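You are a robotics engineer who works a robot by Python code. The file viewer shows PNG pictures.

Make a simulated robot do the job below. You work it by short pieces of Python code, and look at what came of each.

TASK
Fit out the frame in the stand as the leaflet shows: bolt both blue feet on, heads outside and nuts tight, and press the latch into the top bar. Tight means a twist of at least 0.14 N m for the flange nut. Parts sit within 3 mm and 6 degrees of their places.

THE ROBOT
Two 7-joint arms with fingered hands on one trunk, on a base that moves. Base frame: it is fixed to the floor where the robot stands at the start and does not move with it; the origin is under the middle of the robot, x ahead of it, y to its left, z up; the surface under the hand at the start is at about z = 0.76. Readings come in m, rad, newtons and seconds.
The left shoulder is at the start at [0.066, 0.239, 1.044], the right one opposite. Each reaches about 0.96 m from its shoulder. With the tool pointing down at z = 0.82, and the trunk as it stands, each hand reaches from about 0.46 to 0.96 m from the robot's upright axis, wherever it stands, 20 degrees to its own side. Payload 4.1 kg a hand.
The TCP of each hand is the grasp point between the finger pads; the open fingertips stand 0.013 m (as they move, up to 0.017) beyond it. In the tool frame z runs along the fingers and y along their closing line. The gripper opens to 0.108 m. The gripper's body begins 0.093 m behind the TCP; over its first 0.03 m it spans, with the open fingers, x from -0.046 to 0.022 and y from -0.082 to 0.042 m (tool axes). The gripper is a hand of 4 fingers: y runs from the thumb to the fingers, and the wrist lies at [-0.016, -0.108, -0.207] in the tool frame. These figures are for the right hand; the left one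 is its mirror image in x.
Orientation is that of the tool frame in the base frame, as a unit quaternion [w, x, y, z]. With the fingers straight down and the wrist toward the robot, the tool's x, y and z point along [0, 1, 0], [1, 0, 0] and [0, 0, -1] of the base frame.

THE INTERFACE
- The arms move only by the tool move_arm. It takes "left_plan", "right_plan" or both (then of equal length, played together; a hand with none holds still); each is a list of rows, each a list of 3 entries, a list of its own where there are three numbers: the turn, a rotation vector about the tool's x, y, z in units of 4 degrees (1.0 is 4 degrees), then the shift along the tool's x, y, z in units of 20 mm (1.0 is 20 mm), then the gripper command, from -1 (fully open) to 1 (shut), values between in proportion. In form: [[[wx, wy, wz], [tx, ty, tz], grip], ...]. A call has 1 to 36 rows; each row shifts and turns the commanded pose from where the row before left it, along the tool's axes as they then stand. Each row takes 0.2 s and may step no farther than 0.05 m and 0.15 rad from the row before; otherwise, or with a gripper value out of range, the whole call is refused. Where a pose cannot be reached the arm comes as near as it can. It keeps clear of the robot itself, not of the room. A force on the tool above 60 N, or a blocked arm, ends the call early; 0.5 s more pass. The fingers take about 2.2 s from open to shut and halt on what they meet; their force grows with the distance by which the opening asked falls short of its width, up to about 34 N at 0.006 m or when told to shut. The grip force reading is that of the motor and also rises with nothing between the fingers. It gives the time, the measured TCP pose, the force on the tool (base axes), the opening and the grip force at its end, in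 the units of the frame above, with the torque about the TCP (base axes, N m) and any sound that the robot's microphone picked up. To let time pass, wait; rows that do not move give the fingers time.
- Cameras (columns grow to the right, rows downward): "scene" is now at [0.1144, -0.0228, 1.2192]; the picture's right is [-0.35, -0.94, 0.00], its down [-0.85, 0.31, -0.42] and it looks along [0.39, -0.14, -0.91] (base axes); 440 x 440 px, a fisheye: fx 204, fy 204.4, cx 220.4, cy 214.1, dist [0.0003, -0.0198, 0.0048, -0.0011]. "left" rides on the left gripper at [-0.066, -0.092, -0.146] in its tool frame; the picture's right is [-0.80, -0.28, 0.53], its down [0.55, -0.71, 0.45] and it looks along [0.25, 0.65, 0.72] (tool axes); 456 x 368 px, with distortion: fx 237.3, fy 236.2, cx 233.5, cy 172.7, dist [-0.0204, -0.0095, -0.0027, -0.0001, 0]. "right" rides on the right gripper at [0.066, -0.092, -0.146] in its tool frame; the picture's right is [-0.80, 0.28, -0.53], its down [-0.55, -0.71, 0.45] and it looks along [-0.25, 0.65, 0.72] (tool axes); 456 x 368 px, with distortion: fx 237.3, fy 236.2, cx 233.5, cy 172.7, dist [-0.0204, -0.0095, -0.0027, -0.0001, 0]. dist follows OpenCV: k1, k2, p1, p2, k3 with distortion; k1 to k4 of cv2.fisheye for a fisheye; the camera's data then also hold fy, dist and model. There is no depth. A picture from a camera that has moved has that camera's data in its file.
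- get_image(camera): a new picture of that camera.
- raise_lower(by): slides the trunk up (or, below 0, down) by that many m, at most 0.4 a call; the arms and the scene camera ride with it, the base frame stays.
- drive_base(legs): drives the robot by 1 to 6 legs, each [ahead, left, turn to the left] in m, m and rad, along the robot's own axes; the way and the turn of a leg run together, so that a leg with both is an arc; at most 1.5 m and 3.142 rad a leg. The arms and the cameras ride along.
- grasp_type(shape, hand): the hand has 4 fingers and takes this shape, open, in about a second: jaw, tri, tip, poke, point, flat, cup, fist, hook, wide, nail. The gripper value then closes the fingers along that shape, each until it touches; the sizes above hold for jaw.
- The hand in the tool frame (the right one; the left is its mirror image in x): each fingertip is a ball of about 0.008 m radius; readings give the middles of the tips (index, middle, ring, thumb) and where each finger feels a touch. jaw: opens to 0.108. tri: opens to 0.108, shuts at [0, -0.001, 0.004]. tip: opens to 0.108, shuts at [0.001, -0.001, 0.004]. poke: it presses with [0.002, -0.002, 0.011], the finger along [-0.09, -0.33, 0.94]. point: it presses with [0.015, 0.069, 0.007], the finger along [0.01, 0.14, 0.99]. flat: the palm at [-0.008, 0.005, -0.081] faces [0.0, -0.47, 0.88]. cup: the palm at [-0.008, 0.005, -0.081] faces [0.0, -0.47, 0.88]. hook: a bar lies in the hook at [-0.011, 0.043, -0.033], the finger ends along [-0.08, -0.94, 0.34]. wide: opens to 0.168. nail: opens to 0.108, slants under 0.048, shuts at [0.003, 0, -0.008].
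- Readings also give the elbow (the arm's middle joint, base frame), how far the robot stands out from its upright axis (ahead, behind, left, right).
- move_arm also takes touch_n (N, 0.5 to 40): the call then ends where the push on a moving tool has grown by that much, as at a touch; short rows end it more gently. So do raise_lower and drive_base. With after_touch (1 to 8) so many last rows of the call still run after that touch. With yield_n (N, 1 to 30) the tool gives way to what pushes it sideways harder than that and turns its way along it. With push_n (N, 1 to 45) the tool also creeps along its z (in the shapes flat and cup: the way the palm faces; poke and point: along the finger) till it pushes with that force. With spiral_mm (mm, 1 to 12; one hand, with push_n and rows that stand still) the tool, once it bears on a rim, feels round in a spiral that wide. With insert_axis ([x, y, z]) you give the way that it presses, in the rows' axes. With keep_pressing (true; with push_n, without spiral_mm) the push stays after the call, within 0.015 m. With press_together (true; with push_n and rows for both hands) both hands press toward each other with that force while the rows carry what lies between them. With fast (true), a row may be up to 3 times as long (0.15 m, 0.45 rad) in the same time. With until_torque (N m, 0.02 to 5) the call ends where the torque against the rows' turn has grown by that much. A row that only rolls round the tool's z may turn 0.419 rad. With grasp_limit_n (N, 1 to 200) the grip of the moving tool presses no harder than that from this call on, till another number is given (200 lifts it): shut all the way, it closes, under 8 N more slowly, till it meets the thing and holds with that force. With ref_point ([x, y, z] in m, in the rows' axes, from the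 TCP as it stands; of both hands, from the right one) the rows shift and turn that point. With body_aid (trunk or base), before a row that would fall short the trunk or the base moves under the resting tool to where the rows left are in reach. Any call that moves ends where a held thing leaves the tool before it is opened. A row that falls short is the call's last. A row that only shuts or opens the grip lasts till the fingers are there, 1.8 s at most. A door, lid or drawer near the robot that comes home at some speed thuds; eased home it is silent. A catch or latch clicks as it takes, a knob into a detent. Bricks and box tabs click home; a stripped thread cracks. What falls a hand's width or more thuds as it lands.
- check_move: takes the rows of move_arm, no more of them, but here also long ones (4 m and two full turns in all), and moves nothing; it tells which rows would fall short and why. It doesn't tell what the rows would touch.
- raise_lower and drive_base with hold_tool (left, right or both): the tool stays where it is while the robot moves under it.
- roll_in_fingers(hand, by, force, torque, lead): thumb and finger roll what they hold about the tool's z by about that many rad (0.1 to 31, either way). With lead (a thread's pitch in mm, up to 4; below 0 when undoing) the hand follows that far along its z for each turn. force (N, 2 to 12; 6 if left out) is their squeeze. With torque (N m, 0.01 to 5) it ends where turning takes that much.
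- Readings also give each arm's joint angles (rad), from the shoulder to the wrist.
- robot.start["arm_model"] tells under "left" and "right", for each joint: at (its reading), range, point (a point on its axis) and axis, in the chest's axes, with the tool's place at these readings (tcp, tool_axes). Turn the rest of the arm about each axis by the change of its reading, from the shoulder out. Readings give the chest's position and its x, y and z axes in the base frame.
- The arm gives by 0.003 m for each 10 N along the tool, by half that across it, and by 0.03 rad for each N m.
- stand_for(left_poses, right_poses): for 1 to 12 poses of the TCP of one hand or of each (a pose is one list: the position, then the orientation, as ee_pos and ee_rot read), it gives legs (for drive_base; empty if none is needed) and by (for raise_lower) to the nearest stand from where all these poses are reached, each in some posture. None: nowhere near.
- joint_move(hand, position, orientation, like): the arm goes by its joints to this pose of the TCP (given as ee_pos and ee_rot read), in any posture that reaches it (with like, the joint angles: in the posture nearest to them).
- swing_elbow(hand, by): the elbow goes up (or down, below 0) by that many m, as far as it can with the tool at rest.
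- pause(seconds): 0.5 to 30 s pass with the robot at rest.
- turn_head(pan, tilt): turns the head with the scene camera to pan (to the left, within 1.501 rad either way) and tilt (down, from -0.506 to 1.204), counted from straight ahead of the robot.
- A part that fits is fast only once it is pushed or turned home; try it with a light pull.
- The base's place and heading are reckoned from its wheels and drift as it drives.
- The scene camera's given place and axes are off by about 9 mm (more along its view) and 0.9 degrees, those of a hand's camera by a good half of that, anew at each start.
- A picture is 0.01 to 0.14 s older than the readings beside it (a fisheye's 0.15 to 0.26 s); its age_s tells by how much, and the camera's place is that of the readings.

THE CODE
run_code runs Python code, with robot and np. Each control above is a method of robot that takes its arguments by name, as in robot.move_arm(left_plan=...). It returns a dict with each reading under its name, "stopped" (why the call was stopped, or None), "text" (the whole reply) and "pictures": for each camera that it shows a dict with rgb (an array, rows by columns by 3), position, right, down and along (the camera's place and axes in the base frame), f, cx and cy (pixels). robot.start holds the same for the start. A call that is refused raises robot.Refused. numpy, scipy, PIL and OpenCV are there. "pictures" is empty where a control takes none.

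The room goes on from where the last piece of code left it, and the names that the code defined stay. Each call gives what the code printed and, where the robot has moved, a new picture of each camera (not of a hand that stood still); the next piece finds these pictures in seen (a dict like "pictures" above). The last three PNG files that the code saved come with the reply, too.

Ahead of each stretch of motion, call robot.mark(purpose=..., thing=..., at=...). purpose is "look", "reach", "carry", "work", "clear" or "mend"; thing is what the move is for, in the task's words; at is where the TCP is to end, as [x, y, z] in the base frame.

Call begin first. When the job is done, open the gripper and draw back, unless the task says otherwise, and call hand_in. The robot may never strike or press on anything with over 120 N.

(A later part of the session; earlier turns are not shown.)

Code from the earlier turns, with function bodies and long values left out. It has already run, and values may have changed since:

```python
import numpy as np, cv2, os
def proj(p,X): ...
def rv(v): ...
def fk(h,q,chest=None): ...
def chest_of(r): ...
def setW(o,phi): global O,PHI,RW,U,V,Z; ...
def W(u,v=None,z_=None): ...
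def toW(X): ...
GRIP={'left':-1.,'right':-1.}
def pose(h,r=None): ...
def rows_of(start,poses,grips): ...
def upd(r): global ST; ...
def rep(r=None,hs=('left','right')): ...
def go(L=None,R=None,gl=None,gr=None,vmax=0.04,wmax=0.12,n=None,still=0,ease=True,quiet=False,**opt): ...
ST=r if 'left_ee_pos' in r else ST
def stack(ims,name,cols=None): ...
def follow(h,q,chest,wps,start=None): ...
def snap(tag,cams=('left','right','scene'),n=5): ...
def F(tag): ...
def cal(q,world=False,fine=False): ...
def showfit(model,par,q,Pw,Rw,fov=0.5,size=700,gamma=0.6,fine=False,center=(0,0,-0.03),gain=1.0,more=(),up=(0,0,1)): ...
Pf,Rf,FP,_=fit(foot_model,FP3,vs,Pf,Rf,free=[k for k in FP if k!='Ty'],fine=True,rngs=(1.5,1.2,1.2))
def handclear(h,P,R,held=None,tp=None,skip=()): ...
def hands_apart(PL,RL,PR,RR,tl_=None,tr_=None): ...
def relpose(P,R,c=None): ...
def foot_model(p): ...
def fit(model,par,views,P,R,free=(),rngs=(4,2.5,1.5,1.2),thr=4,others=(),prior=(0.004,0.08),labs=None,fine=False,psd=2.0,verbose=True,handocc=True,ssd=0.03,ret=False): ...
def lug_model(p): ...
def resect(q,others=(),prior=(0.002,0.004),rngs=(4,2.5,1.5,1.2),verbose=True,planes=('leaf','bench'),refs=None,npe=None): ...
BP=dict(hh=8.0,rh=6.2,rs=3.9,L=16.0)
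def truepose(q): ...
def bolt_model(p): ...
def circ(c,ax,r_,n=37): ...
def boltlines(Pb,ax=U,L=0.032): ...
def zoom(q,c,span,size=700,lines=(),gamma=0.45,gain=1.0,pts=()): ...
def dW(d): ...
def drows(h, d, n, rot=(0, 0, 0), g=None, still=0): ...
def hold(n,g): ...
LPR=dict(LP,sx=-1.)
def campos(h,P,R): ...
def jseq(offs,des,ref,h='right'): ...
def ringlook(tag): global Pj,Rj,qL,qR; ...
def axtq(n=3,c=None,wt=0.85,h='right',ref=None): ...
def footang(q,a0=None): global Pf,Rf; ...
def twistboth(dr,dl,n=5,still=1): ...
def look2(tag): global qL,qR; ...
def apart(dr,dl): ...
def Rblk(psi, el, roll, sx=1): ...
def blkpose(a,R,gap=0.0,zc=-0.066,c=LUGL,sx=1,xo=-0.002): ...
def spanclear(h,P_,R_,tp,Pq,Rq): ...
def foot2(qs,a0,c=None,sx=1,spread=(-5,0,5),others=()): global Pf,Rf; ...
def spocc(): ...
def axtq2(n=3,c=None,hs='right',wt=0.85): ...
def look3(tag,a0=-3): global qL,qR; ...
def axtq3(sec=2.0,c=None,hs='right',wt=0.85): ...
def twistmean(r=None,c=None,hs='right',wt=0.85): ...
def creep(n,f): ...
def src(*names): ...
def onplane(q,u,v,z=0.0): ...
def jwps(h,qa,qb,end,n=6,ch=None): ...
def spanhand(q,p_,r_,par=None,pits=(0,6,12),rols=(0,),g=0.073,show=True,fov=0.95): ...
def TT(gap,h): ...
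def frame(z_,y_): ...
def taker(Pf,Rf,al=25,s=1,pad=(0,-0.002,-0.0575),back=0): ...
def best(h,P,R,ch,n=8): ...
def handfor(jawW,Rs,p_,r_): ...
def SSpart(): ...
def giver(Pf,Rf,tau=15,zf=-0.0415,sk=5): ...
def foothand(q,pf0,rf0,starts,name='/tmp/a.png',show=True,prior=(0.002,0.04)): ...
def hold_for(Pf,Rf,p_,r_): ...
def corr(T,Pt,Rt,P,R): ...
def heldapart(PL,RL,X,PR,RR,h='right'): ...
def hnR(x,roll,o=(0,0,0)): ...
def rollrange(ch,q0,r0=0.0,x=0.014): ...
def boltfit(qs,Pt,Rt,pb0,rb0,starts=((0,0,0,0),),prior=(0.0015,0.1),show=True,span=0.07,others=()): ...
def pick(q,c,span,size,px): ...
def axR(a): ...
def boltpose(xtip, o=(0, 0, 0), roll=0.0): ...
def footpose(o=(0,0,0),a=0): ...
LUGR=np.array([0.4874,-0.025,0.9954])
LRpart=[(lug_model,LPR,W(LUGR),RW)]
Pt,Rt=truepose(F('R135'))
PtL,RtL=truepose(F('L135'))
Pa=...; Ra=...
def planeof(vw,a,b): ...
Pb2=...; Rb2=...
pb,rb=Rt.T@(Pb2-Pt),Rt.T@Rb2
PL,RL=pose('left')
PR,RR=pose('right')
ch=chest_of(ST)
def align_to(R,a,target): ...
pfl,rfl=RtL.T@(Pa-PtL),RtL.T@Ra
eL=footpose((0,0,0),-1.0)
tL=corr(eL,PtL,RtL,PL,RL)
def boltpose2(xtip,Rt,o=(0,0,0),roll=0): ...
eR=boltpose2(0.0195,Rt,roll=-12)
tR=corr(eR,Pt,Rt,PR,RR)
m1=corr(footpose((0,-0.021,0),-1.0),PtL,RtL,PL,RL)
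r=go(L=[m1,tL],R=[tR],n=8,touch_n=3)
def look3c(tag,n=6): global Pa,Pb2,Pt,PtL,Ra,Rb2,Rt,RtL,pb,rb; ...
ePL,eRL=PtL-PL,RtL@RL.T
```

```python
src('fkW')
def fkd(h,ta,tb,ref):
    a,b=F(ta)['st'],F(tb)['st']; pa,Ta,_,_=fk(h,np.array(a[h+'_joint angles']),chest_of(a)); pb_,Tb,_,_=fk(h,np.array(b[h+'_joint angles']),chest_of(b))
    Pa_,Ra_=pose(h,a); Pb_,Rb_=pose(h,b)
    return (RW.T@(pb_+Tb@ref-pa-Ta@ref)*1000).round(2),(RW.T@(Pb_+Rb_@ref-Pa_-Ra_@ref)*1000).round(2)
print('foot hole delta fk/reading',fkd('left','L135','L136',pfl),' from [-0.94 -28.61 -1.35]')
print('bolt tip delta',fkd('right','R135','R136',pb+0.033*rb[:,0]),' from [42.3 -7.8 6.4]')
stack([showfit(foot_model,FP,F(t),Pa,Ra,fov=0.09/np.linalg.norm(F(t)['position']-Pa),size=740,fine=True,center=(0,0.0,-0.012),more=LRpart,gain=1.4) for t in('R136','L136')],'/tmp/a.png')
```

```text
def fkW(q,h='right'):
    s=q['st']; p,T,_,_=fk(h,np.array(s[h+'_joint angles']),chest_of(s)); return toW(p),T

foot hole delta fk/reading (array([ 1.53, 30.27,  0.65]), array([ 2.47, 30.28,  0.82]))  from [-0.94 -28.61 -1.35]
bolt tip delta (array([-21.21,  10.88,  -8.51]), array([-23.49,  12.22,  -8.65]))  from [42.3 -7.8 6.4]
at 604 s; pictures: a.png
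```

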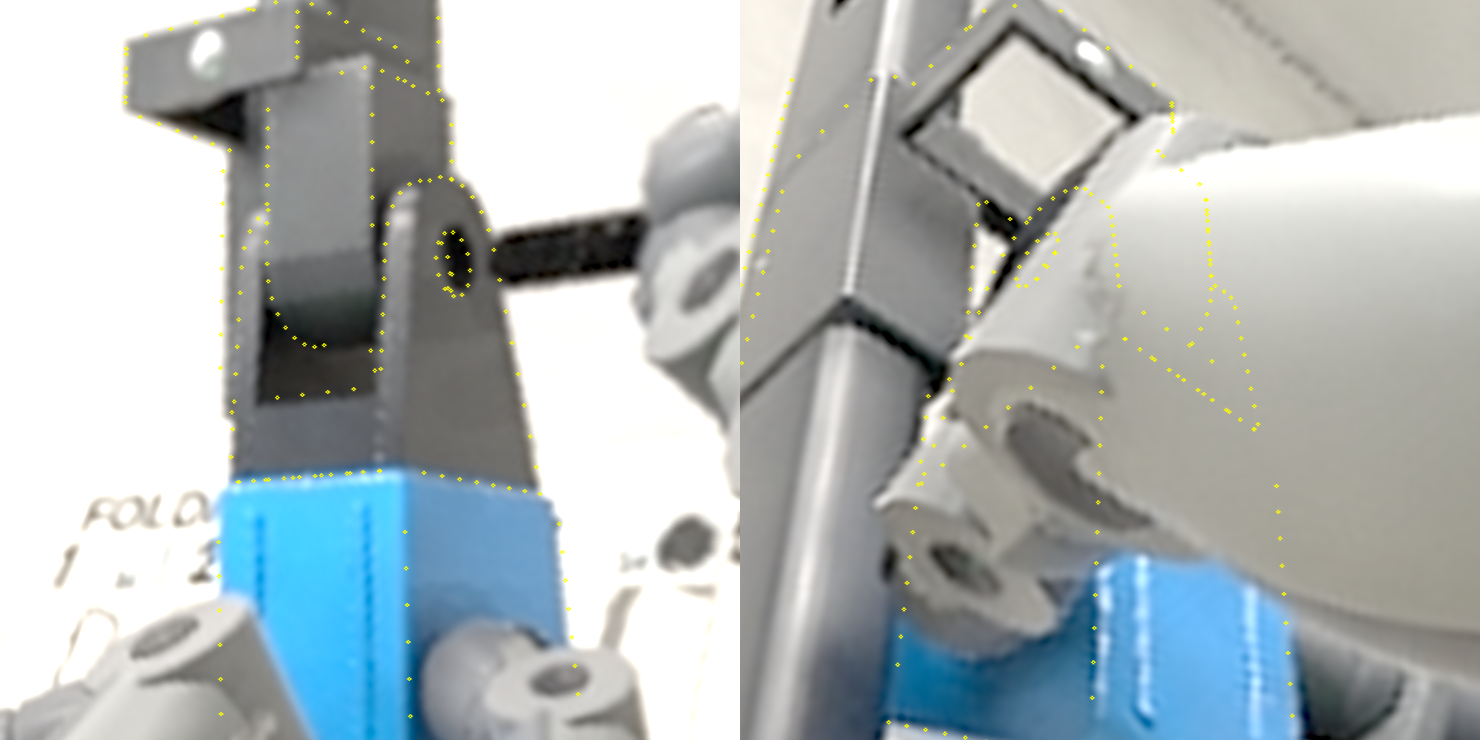

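```python
def boltW(tag,P0,R0,show=True):
    q=F('S'+tag)
    P_,R_,_,ob=fit(bolt_model,dict(BP,rs=3.3),[(F('R'+tag),None),(q,None)],P0,R0,fine=True,prior=(0.003,0.05),ssd=0.003,labs=['shank','tip','tiprim'],rngs=(2,1.5,1.2),others=[(foot_model(FP)[3],Pa,Ra)])
    print('tip',((toW(P_+0.033*R_[:,0])-LUGR)*1000).round(1),'axis',(RW.T@R_[:,0]).round(3))
    if show:
        c=W(LUGR+[0.022,0,0]); ln=boltlines(P_,R_[:,0],0.033)+[np.array([P_,P_+0.033*R_[:,0]])]
        stack([zoom(F('R'+tag),c,0.06,size=740,gain=1.3,lines=ln),zoom(q,c,0.08,size=740,gain=1.0,lines=ln)],'/tmp/a.png')
    return P_,R_
for dv in(0.0,0.002,0.0035): P_,R_=boltW('136',Pb2+dW([-0.55*dv,0.83*dv,0]),Rb2)
# centre line of the dark shank in the scene picture
def darkline(q,xs,zc=0.0,half=0.009):
    c=cal(q,fine=True); g=q['rgb'].mean(2); o=[]
    for x in xs:
        vs=np.linspace(-half,half,73); uv=proj(c,np.array([W(LUGR+[x,v,zc]) for v in vs]))
        I=cv2.remap(g.astype(np.float32),uv[:,0].astype(np.float32)[None],uv[:,1].astype(np.float32)[None],cv2.INTER_CUBIC)[0]
        w=np.clip(np.minimum(I[:6].mean(),I[-6:].mean())*0.9-I,0,None); o.append(round(float((w*vs).sum()/max(w.sum(),1e-6)*1000),2))
    return o
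print(darkline(F('S136'),np.arange(0.024,0.046,0.003),-0.0016,0.011))
```

```text
n [38, 48] rms px 0.22 moved mm [-0.7  0.4  1.1] deg [-0.2 -2.3 -1.7] sd [0.15 0.61 0.35] [2.74 0.78 1.52] scale [ 0.001 -0.001] {}
tip [20.4 -1.  -1.9] axis [-0.999 -0.02  -0.043]
n [38, 48] rms px 0.22 moved mm [ 0.4 -1.2  1.1] deg [-0.2 -2.2 -1.8] sd [0.15 0.61 0.35] [2.74 0.79 1.52] scale [ 0.001 -0.001] {}
tip [20.4 -0.9 -1.9] axis [-0.999 -0.021 -0.042]
n [38, 48] rms px 0.22 moved mm [ 1.2 -2.4  1.1] deg [-0.2 -2.3 -1.9] sd [0.15 0.61 0.35] [2.74 0.8  1.53] scale [ 0.001 -0.001] {}
tip [20.4 -1.  -1.9] axis [-0.999 -0.023 -0.043]
[0.11, -0.17, -0.02, 0.58, 0.6, 0.56, 0.91, 0.78]
at 604 s; pictures: a.png
```

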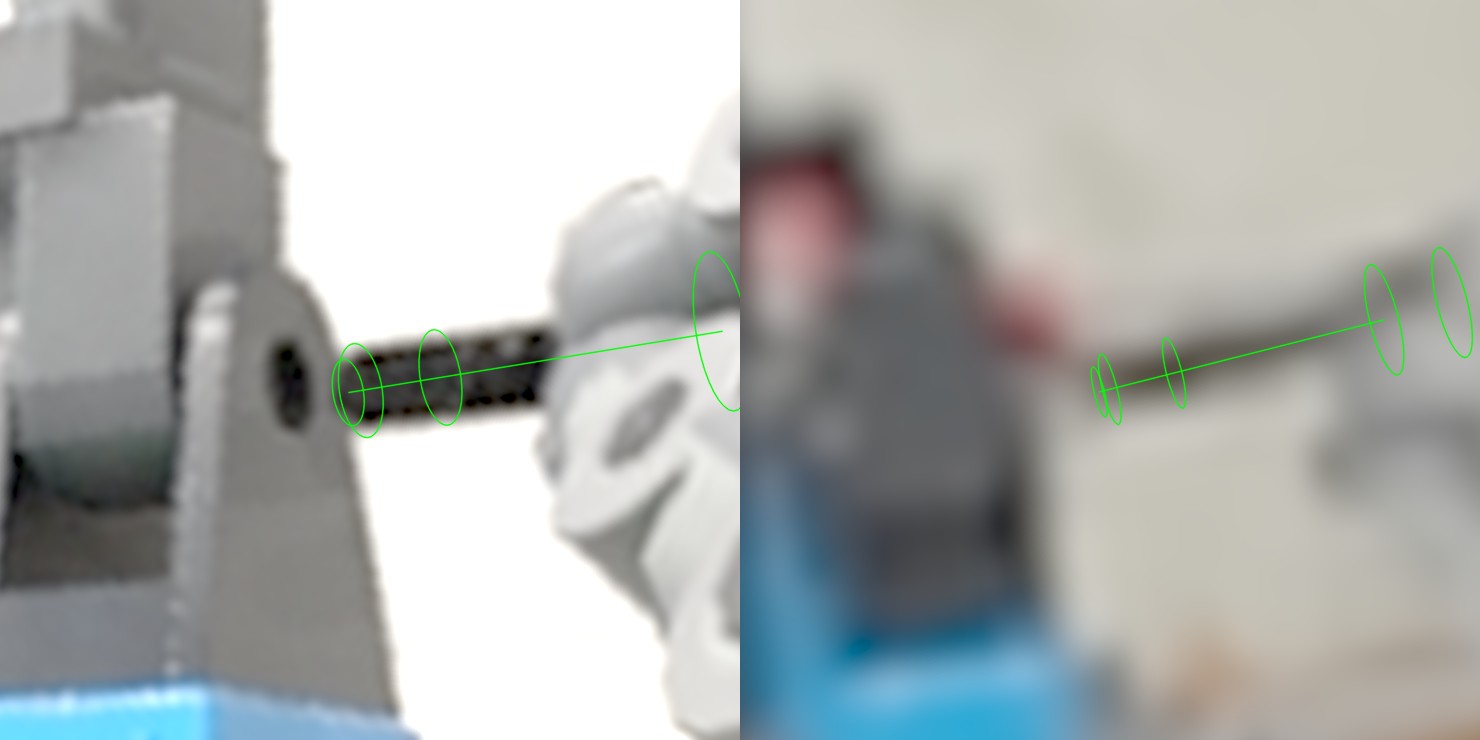

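```python
robot.mark(purpose='work',thing='bolt',at=boltpose2(-0.01,Rt,roll=0)[0].tolist())
def tiprows(d,n,rot=(0,0,0),still=0,g=None):
    # shift d of the bolt's tip and small turn rot (W axes) about it
    P,R=pose('right'); C=P+R@(pb+0.033*rb[:,0]); ps=[]
    for k in range(1,n+1):
        B=rv(RW@np.array(rot,float)*k/n); ps.append((C+B@(P-C)+dW(d)*k/n,B@R))
    g=GRIP['right'] if g is None else g
    return rows_of((P,R),ps,[g]*n)+hold(still,g)
r=upd(robot.move_arm(left_plan=drows('left',[-0.0003,-0.0018,0.00065],2,still=2),right_plan=tiprows([-0.0053,0.0004,0.0018],2,rot=(0,0.012,-0.015),still=2))); rep(r)
look3c('137'); print(fkd('left','L136','L137',pfl),fkd('right','R136','R137',pb+0.033*rb[:,0]))
print(darkline(F('S137'),np.arange(0.02,0.042,0.003),0.0,0.011))
```

```text
t 605.4 stopped: None
  left W [ 0.4857 -0.0299  0.9346] z [0.01  0.878 0.478] y [ 0.999  0.006 -0.033] F [ 0.3  0.8 -0.3] T [-0.01 -0.03  0.01] gap 0.0226 gf 25.0 q [0.932, 0.4, -1.689, 1.728, -1.293, -1.196, 0.248]
  right W [ 0.5395 -0.0322  0.9909] z [-0.829  0.541  0.142] y [0.47  0.535 0.703] F [-0.4 -0.2 -0.2] T [0.03 0.01 0.02] gap 0.0002 gf 5.1 q [-0.136, 0.351, -0.311, 2.176, 0.26, 0.22, 1.028]
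  * left_mean force [0.08, 0.13, -0.26]
  * left_touch [[-0.0092, 0.016, 0.0048], [0.009, 0.0158, 0.0042], None, [0.0004, -0.0119, 0.0015]]
  * right_mean force [0.07, 0.15, -0.12]
  * right_touch [[0.0055, 0.0035, 0.0053], [-0.0068, 0.0065, 0.0101], None, None]
  * left joints allow a turn about the tool's z of [1.92, -2.443]
  * right joints allow a turn about the tool's z of [1.047, -6.283]
R137 pts 42 edges 75 rms 0.09 0.3 TCP err W mm [ 0.9  0.5 -1.2] rot mrad [ 0.7 -1.   0.1]
S137 pts 138 edges 337 rms 0.16 0.28 
L137 pts 0 edges 61 rms None 0.18 TCP err W mm [0.2 1.6 3.2] rot mrad [-2.5 -1.7 -2.5]
n [84, 83, 16] rms px 0.3 moved mm [-0.7  0.7  0.5] deg [0.3 0.9 0.5] sd [0.17 0.2  0.06] [0.2  0.15 0.21] scale [ 0.002  0.001 -0.001] {}
rel to lug mm [-0.09 -0.13 -1.22] rot deg [-0.75  0.93  0.38]
bolt tip as carried [15.1  0.4 -1.5] [-1.     0.015  0.012]
(array([-1.13, -1.39,  0.08]), array([-1.24, -2.42, -1.2 ])) (array([-5.59, -0.4 ,  0.69]), array([-3.53, -1.83,  2.51]))
[-0.64, -0.93, -0.63, -0.0, -0.51, -0.72, -1.06, -1.29]
at 605 s; pictures: scene, right, a.png
```

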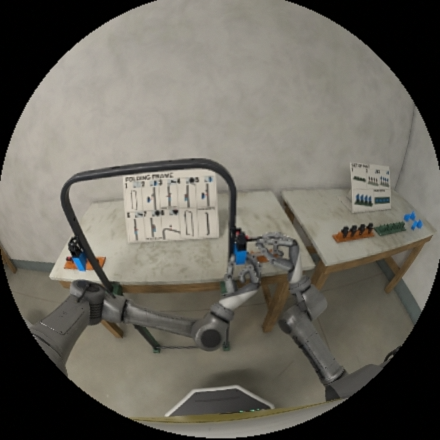

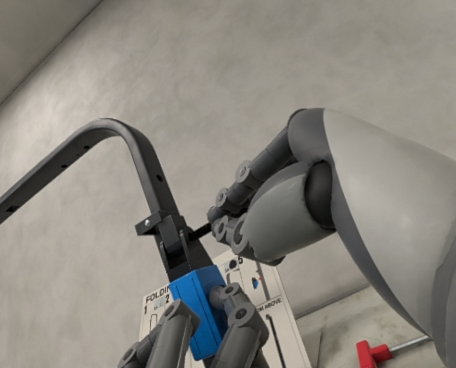

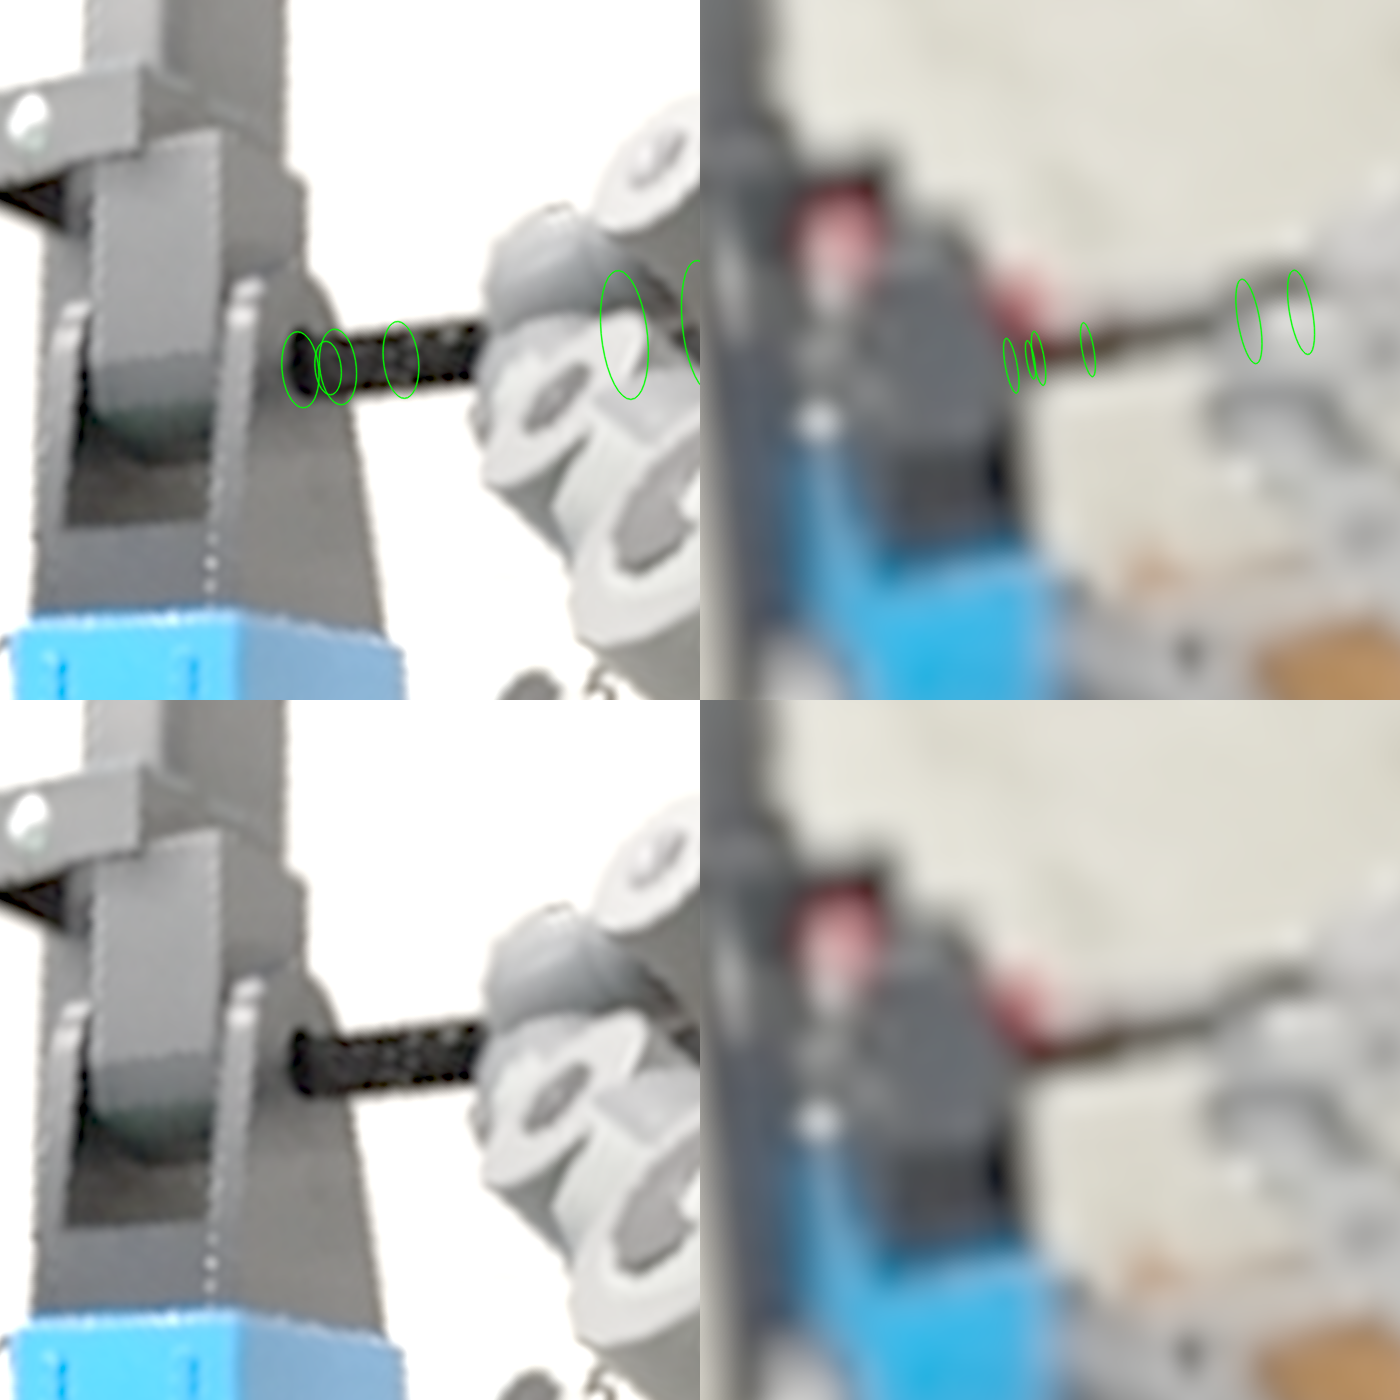

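```python
r=upd(robot.move_arm(left_plan=drows('left',[0.0003,0.0,0.001],1,still=2),right_plan=tiprows([-0.002,-0.0002,0.0013],1,still=2))); rep(r)
look3c('138'); print(fkd('left','L137','L138',pfl),fkd('right','R137','R138',pb+0.033*rb[:,0]))
print(darkline(F('S138'),np.arange(0.02,0.04,0.003),0.0,0.011))
```

```text
t 606.5 stopped: None
  left W [ 0.4857 -0.0285  0.9358] z [0.01  0.878 0.478] y [ 0.999  0.006 -0.033] F [ 0.6 -0.3 -0.4] T [0.03 0.   0.  ] gap 0.0228 gf 24.8 q [0.934, 0.4, -1.688, 1.728, -1.292, -1.194, 0.248]
  right W [ 0.5378 -0.033   0.9909] z [-0.829  0.541  0.142] y [0.47  0.535 0.703] F [ 0.1 -0.2 -0.1] T [ 0.04  0.01 -0.03] gap 0.0002 gf 5.1 q [-0.136, 0.347, -0.312, 2.182, 0.257, 0.213, 1.025]
  * left_mean force [0.09, 0.16, -0.21]
  * left_touch [[-0.0103, 0.0154, 0.0039], [0.0089, 0.015, 0.0048], None, [-0.0004, -0.0125, 0.0016]]
  * right_mean force [-0.31, 0.09, -0.19]
  * right_touch [[0.0059, 0.0024, 0.0045], [-0.006, 0.0069, 0.0098], None, None]
  * left joints allow a turn about the tool's z of [1.745, -2.443]
  * right joints allow a turn about the tool's z of [1.047, -6.283]
R138 pts 50 edges 78 rms 0.07 0.27 TCP err W mm [1.1 0.2 0.5] rot mrad [ 1.4 -3.   0.1]
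S138 pts 130 edges 334 rms 0.13 0.28 
L138 pts 0 edges 65 rms None 0.22 TCP err W mm [0.5 1.5 3.5] rot mrad [-1.  -1.7 -1.3]
n [86, 85, 18] rms px 0.27 moved mm [-0.1 -0.9  0.9] deg [ 1.6  0.9 -0.1] sd [0.16 0.19 0.05] [0.19 0.14 0.2 ] scale [ 0.    -0.003 -0.002] {}
rel to lug mm [ 0.48 -0.4   0.34] rot deg [ 0.47  0.99 -0.17]
bolt tip as carried [13.6 -0.7  0.1] [-1.     0.015  0.01 ]
(array([0.59, 0.47, 0.92]), array([0.04, 1.41, 1.2 ])) (array([-1.67, -0.72,  1.7 ]), array([-1.67, -0.82,  0.  ]))
[0.19, -0.39, -0.11, 0.53, 0.39, 0.23, -0.11]
at 606 s; pictures: scene, a.png
```

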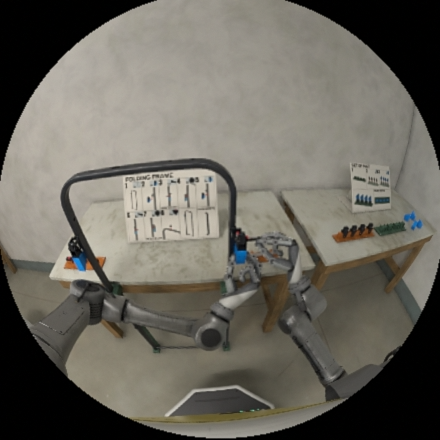

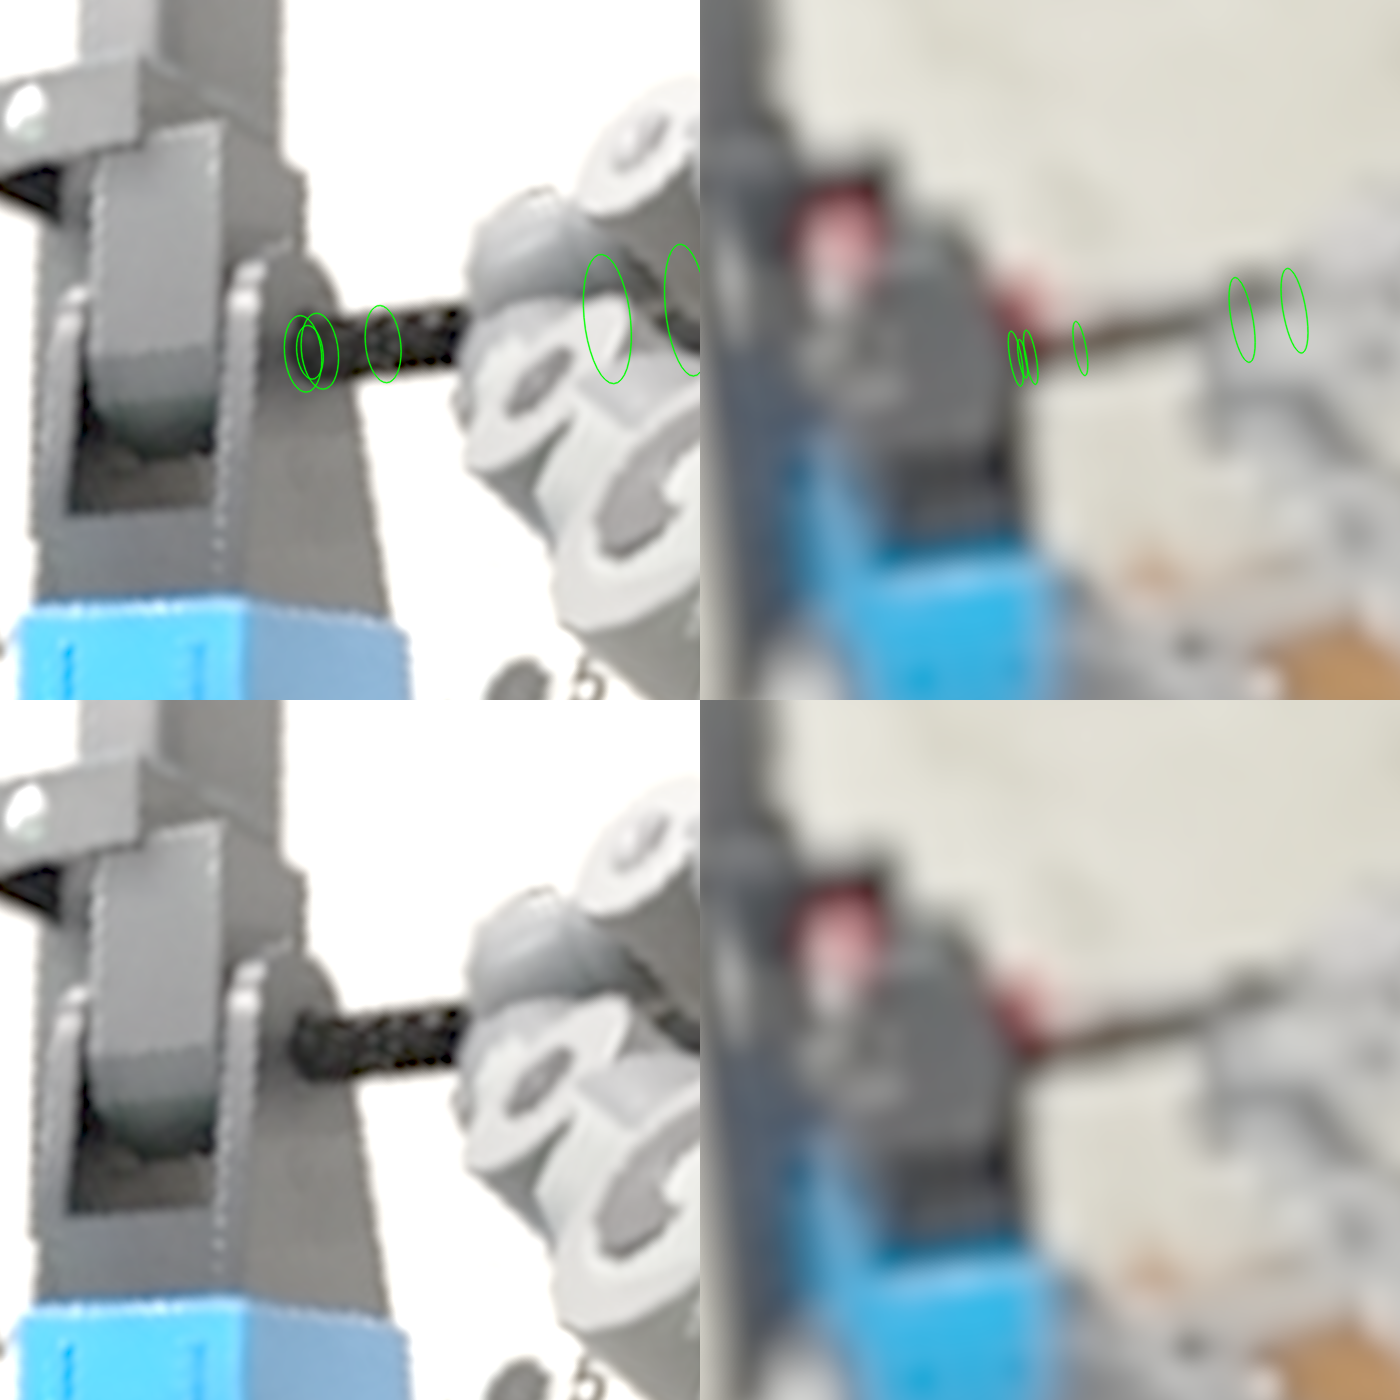

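```python
r=upd(robot.move_arm(right_plan=tiprows([-0.009,0.0002,0],7),touch_n=2.5)); rep(r); print(r['right_fingertips'])
look3c('139'); print(fkd('right','R138','R139',pb+0.033*rb[:,0]))
```

```text
t 608.4 stopped: None
  left W [ 0.4856 -0.0284  0.9358] z [0.01  0.878 0.478] y [ 0.999  0.006 -0.033] F [-0.5 -0.4 -0.1] T [-0.01  0.   -0.03] gap 0.0228 gf 24.8 q [0.934, 0.4, -1.688, 1.728, -1.292, -1.194, 0.248]
  right W [ 0.5266 -0.0326  0.9903] z [-0.829  0.541  0.142] y [0.47  0.535 0.703] F [ 0.2  0.8 -0.1] T [-0.02 -0.03  0.  ] gap 0.0002 gf 4.5 q [-0.134, 0.325, -0.328, 2.185, 0.246, 0.201, 1.011]
  * left_touch [[-0.0102, 0.016, 0.0047], [0.0093, 0.0153, 0.0037], None, [-0.0001, -0.0126, 0.0021]]
  * right_touch [[0.0056, 0.0033, 0.0043], [-0.0066, 0.0072, 0.0102], None, None]
  * right joints allow a turn about the tool's z of [1.047, -6.283]
[[0.0084, 0.0014, 0.0036], [-0.0103, 0.0046, 0.0045], [-0.0274, -0.0066, -0.067], [0.0017, -0.006, 0.0004]]
R139 pts 53 edges 77 rms 0.08 0.28 TCP err W mm [ 2.  -0.6  1.4] rot mrad [ 0.8 -2.3  0.4]
S139 pts 128 edges 326 rms 0.14 0.28 
L139 pts 0 edges 64 rms None 0.21 TCP err W mm [0.5 1.4 3.4] rot mrad [-1.3 -1.5 -1.9]
n [75, 85, 19] rms px 0.26 moved mm [ 0.  -0.6  1. ] deg [ 1.6  1.  -0.9] sd [0.15 0.19 0.06] [0.19 0.13 0.27] scale [-0.    -0.001 -0.002] {}
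rel to lug mm [ 0.53 -0.06  0.44] rot deg [ 0.47  1.02 -0.95]
bolt tip as carried [ 3.3 -1.1  0.5] [-1.     0.014  0.011]
(array([-10.81,  -0.84,  -0.44]), array([-11.19,   0.44,  -0.6 ]))
at 608 s; pictures: scene, right, a.png
```

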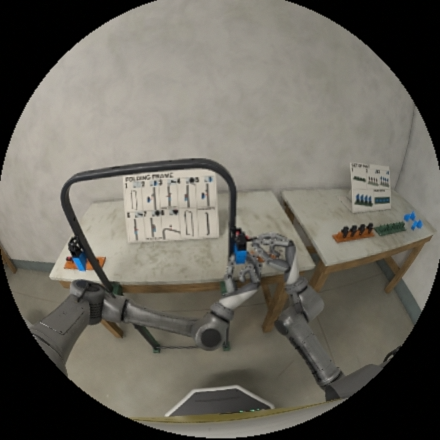

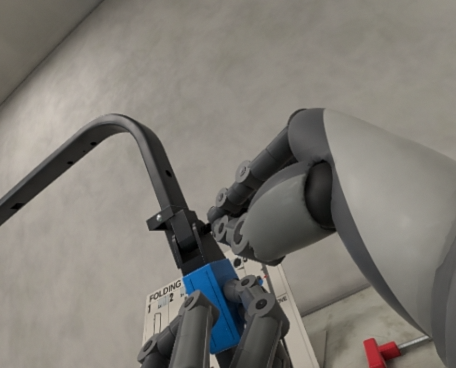

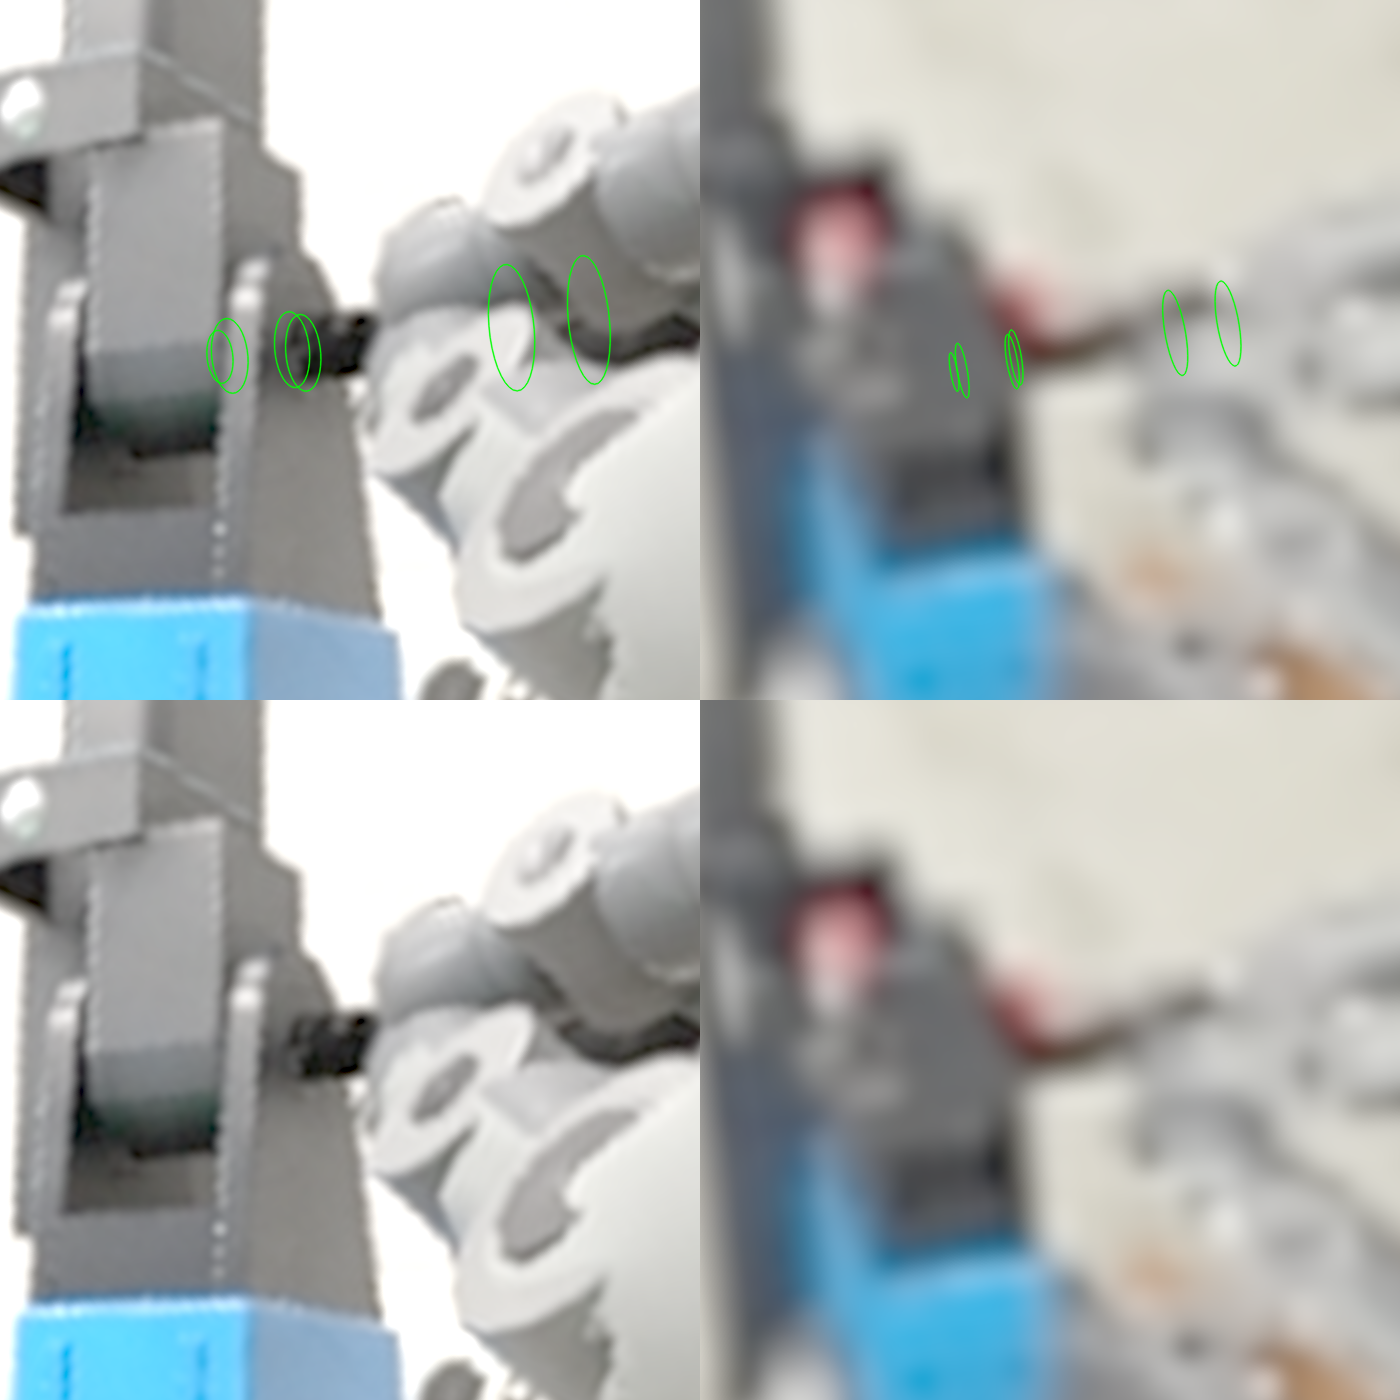

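```python
r=upd(robot.move_arm(right_plan=tiprows([-0.0145,0.0005,-0.0002],7),touch_n=3)); rep(r); print(r['right_fingertips'])
look3c('140'); print(fkd('right','R139','R140',pb+0.033*rb[:,0]))
```

```text
t 610.6 stopped: stopped in row 7 (right hand): the force on the tool changed by as much as was asked; the commanded pose now lies on the row's line, as far along as the tool got
  left W [ 0.4853 -0.0284  0.9358] z [0.009 0.879 0.477] y [ 0.999  0.007 -0.032] F [-1.8 -0.6  0.2] T [ 0.02 -0.08 -0.01] gap 0.0226 gf 25.2 q [0.934, 0.401, -1.688, 1.728, -1.293, -1.194, 0.251]
  right W [ 0.5149 -0.033   0.9916] z [-0.829  0.541  0.142] y [0.47  0.535 0.703] F [ 1.1 -0.5 -0.5] T [ 0.01  0.01 -0.03] gap 0.0002 gf 5.2 q [-0.129, 0.297, -0.344, 2.187, 0.234, 0.185, 0.993]
  * left_touch [[-0.0103, 0.0161, 0.0042], [0.0097, 0.0151, 0.0045], None, [-0.0001, -0.0121, 0.002]]
  * right_touch [None, [-0.006, 0.0076, 0.0096], None, None]
  * right joints allow a turn about the tool's z of [1.047, -6.283]
  * stopped in row 7 (right hand) the force on the tool changed by as much as was asked; the commanded pose now lies on the row's line, as far along as the tool got
[[0.0084, 0.0014, 0.0036], [-0.0103, 0.0046, 0.0045], [-0.0263, -0.0074, -0.0662], [0.0022, -0.0058, 0.0024]]
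R140 pts 54 edges 80 rms 0.1 0.29 TCP err W mm [ 2.2 -0.4  0.7] rot mrad [ 2.2 -4.1  0.5]
S140 pts 119 edges 315 rms 0.14 0.27 
L140 pts 0 edges 64 rms None 0.19 TCP err W mm [0.5 1.4 3.2] rot mrad [-0.  -3.1 -2.5]
n [47, 82, 20] rms px 0.26 moved mm [-0.5 -0.3  0.9] deg [ 1.7  0.2 -0.9] sd [0.19 0.22 0.07] [0.24 0.16 0.39] scale [-0.001  0.    -0.   ] {}
rel to lug mm [-0.31  0.38  0.38] rot deg [ 0.58  0.23 -0.96]
bolt tip as carried [-8.2 -1.3  1. ] [-1.     0.014  0.009]
(array([-11.91,   0.37,   0.47]), array([-11.74,  -0.38,   1.3 ]))
at 611 s; pictures: scene, right, a.png
```

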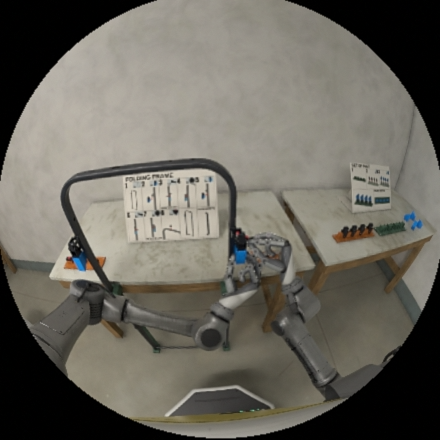

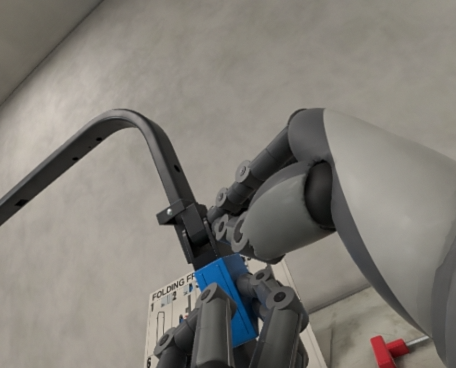

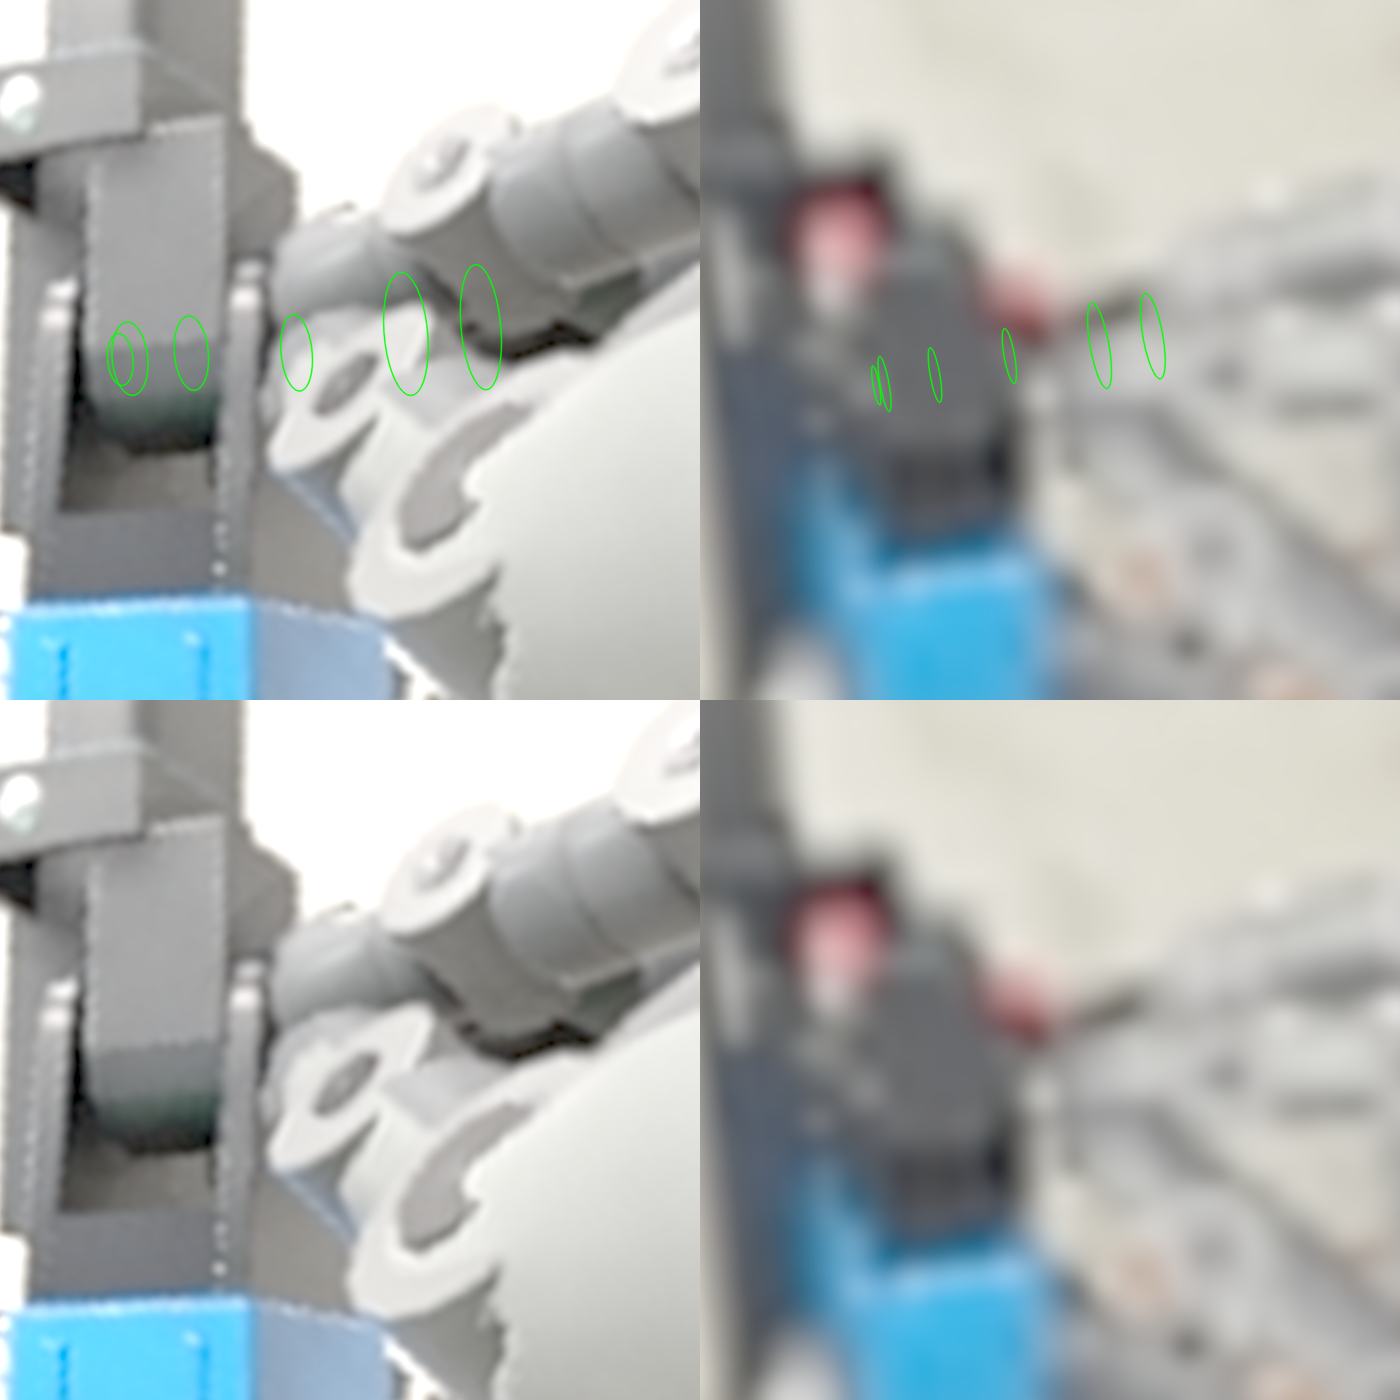

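```python
robot.mark(purpose='work',thing='bolt',at=W(LUGR+[0.045,-0.005,0]).tolist())
rows=drows('right',np.array([0.45,-0.75,-0.48])*0.008,4)+drows('right',[0.017,0.001,0.002],3,still=1)
r=upd(robot.move_arm(right_plan=rows)); rep(r); print(r['right_fingertips'])
look3c('141')
```

```text
t 612.8 stopped: None
  left W [ 0.4853 -0.0282  0.9358] z [0.01  0.878 0.478] y [ 0.999  0.006 -0.033] F [-0.6  0.4  0.1] T [-0.    0.03 -0.02] gap 0.0226 gf 25.1 q [0.934, 0.401, -1.688, 1.728, -1.292, -1.194, 0.248]
  right W [ 0.5341 -0.0366  0.9897] z [-0.829  0.541  0.142] y [0.47  0.535 0.703] F [ 0.  -0.3 -0.4] T [-0.01  0.03  0.03] gap 0.0002 gf 8.6 q [-0.148, 0.344, -0.321, 2.187, 0.255, 0.216, 1.016]
  * left_touch [[-0.0099, 0.0148, 0.0042], [0.01, 0.0146, 0.0031], None, [0.0, -0.0124, 0.0015]]
  * right_touch [[0.0068, 0.0027, 0.0045], [-0.006, 0.0068, 0.0074], None, None]
  * right joints allow a turn about the tool's z of [1.047, -6.283]
[[0.0099, 0.0008, 0.004], [-0.0097, 0.0031, 0.0026], [-0.027, -0.0059, -0.0694], [0.003, -0.0042, 0.0026]]
R141 pts 34 edges 85 rms 0.08 0.26 TCP err W mm [ 2.2 -0.6  0.1] rot mrad [ 1.6 -4.3  0.4]
S141 pts 138 edges 330 rms 0.18 0.28 
L141 pts 0 edges 62 rms None 0.2 TCP err W mm [0.6 1.4 3.5] rot mrad [-1.4 -2.3 -0.8]
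n [86, 85, 18] rms px 0.26 moved mm [ 0.2 -0.6  1.1] deg [1.7 1.2 0.4] sd [0.15 0.18 0.05] [0.19 0.14 0.23] scale [-0.002 -0.    -0.001] {}
rel to lug mm [0.4  0.22 0.58] rot deg [0.6  1.3  0.32]
bolt tip as carried [11.1 -5.1 -1.5] [-1.     0.014  0.009]
at 613 s; pictures: scene, right, a.png
```

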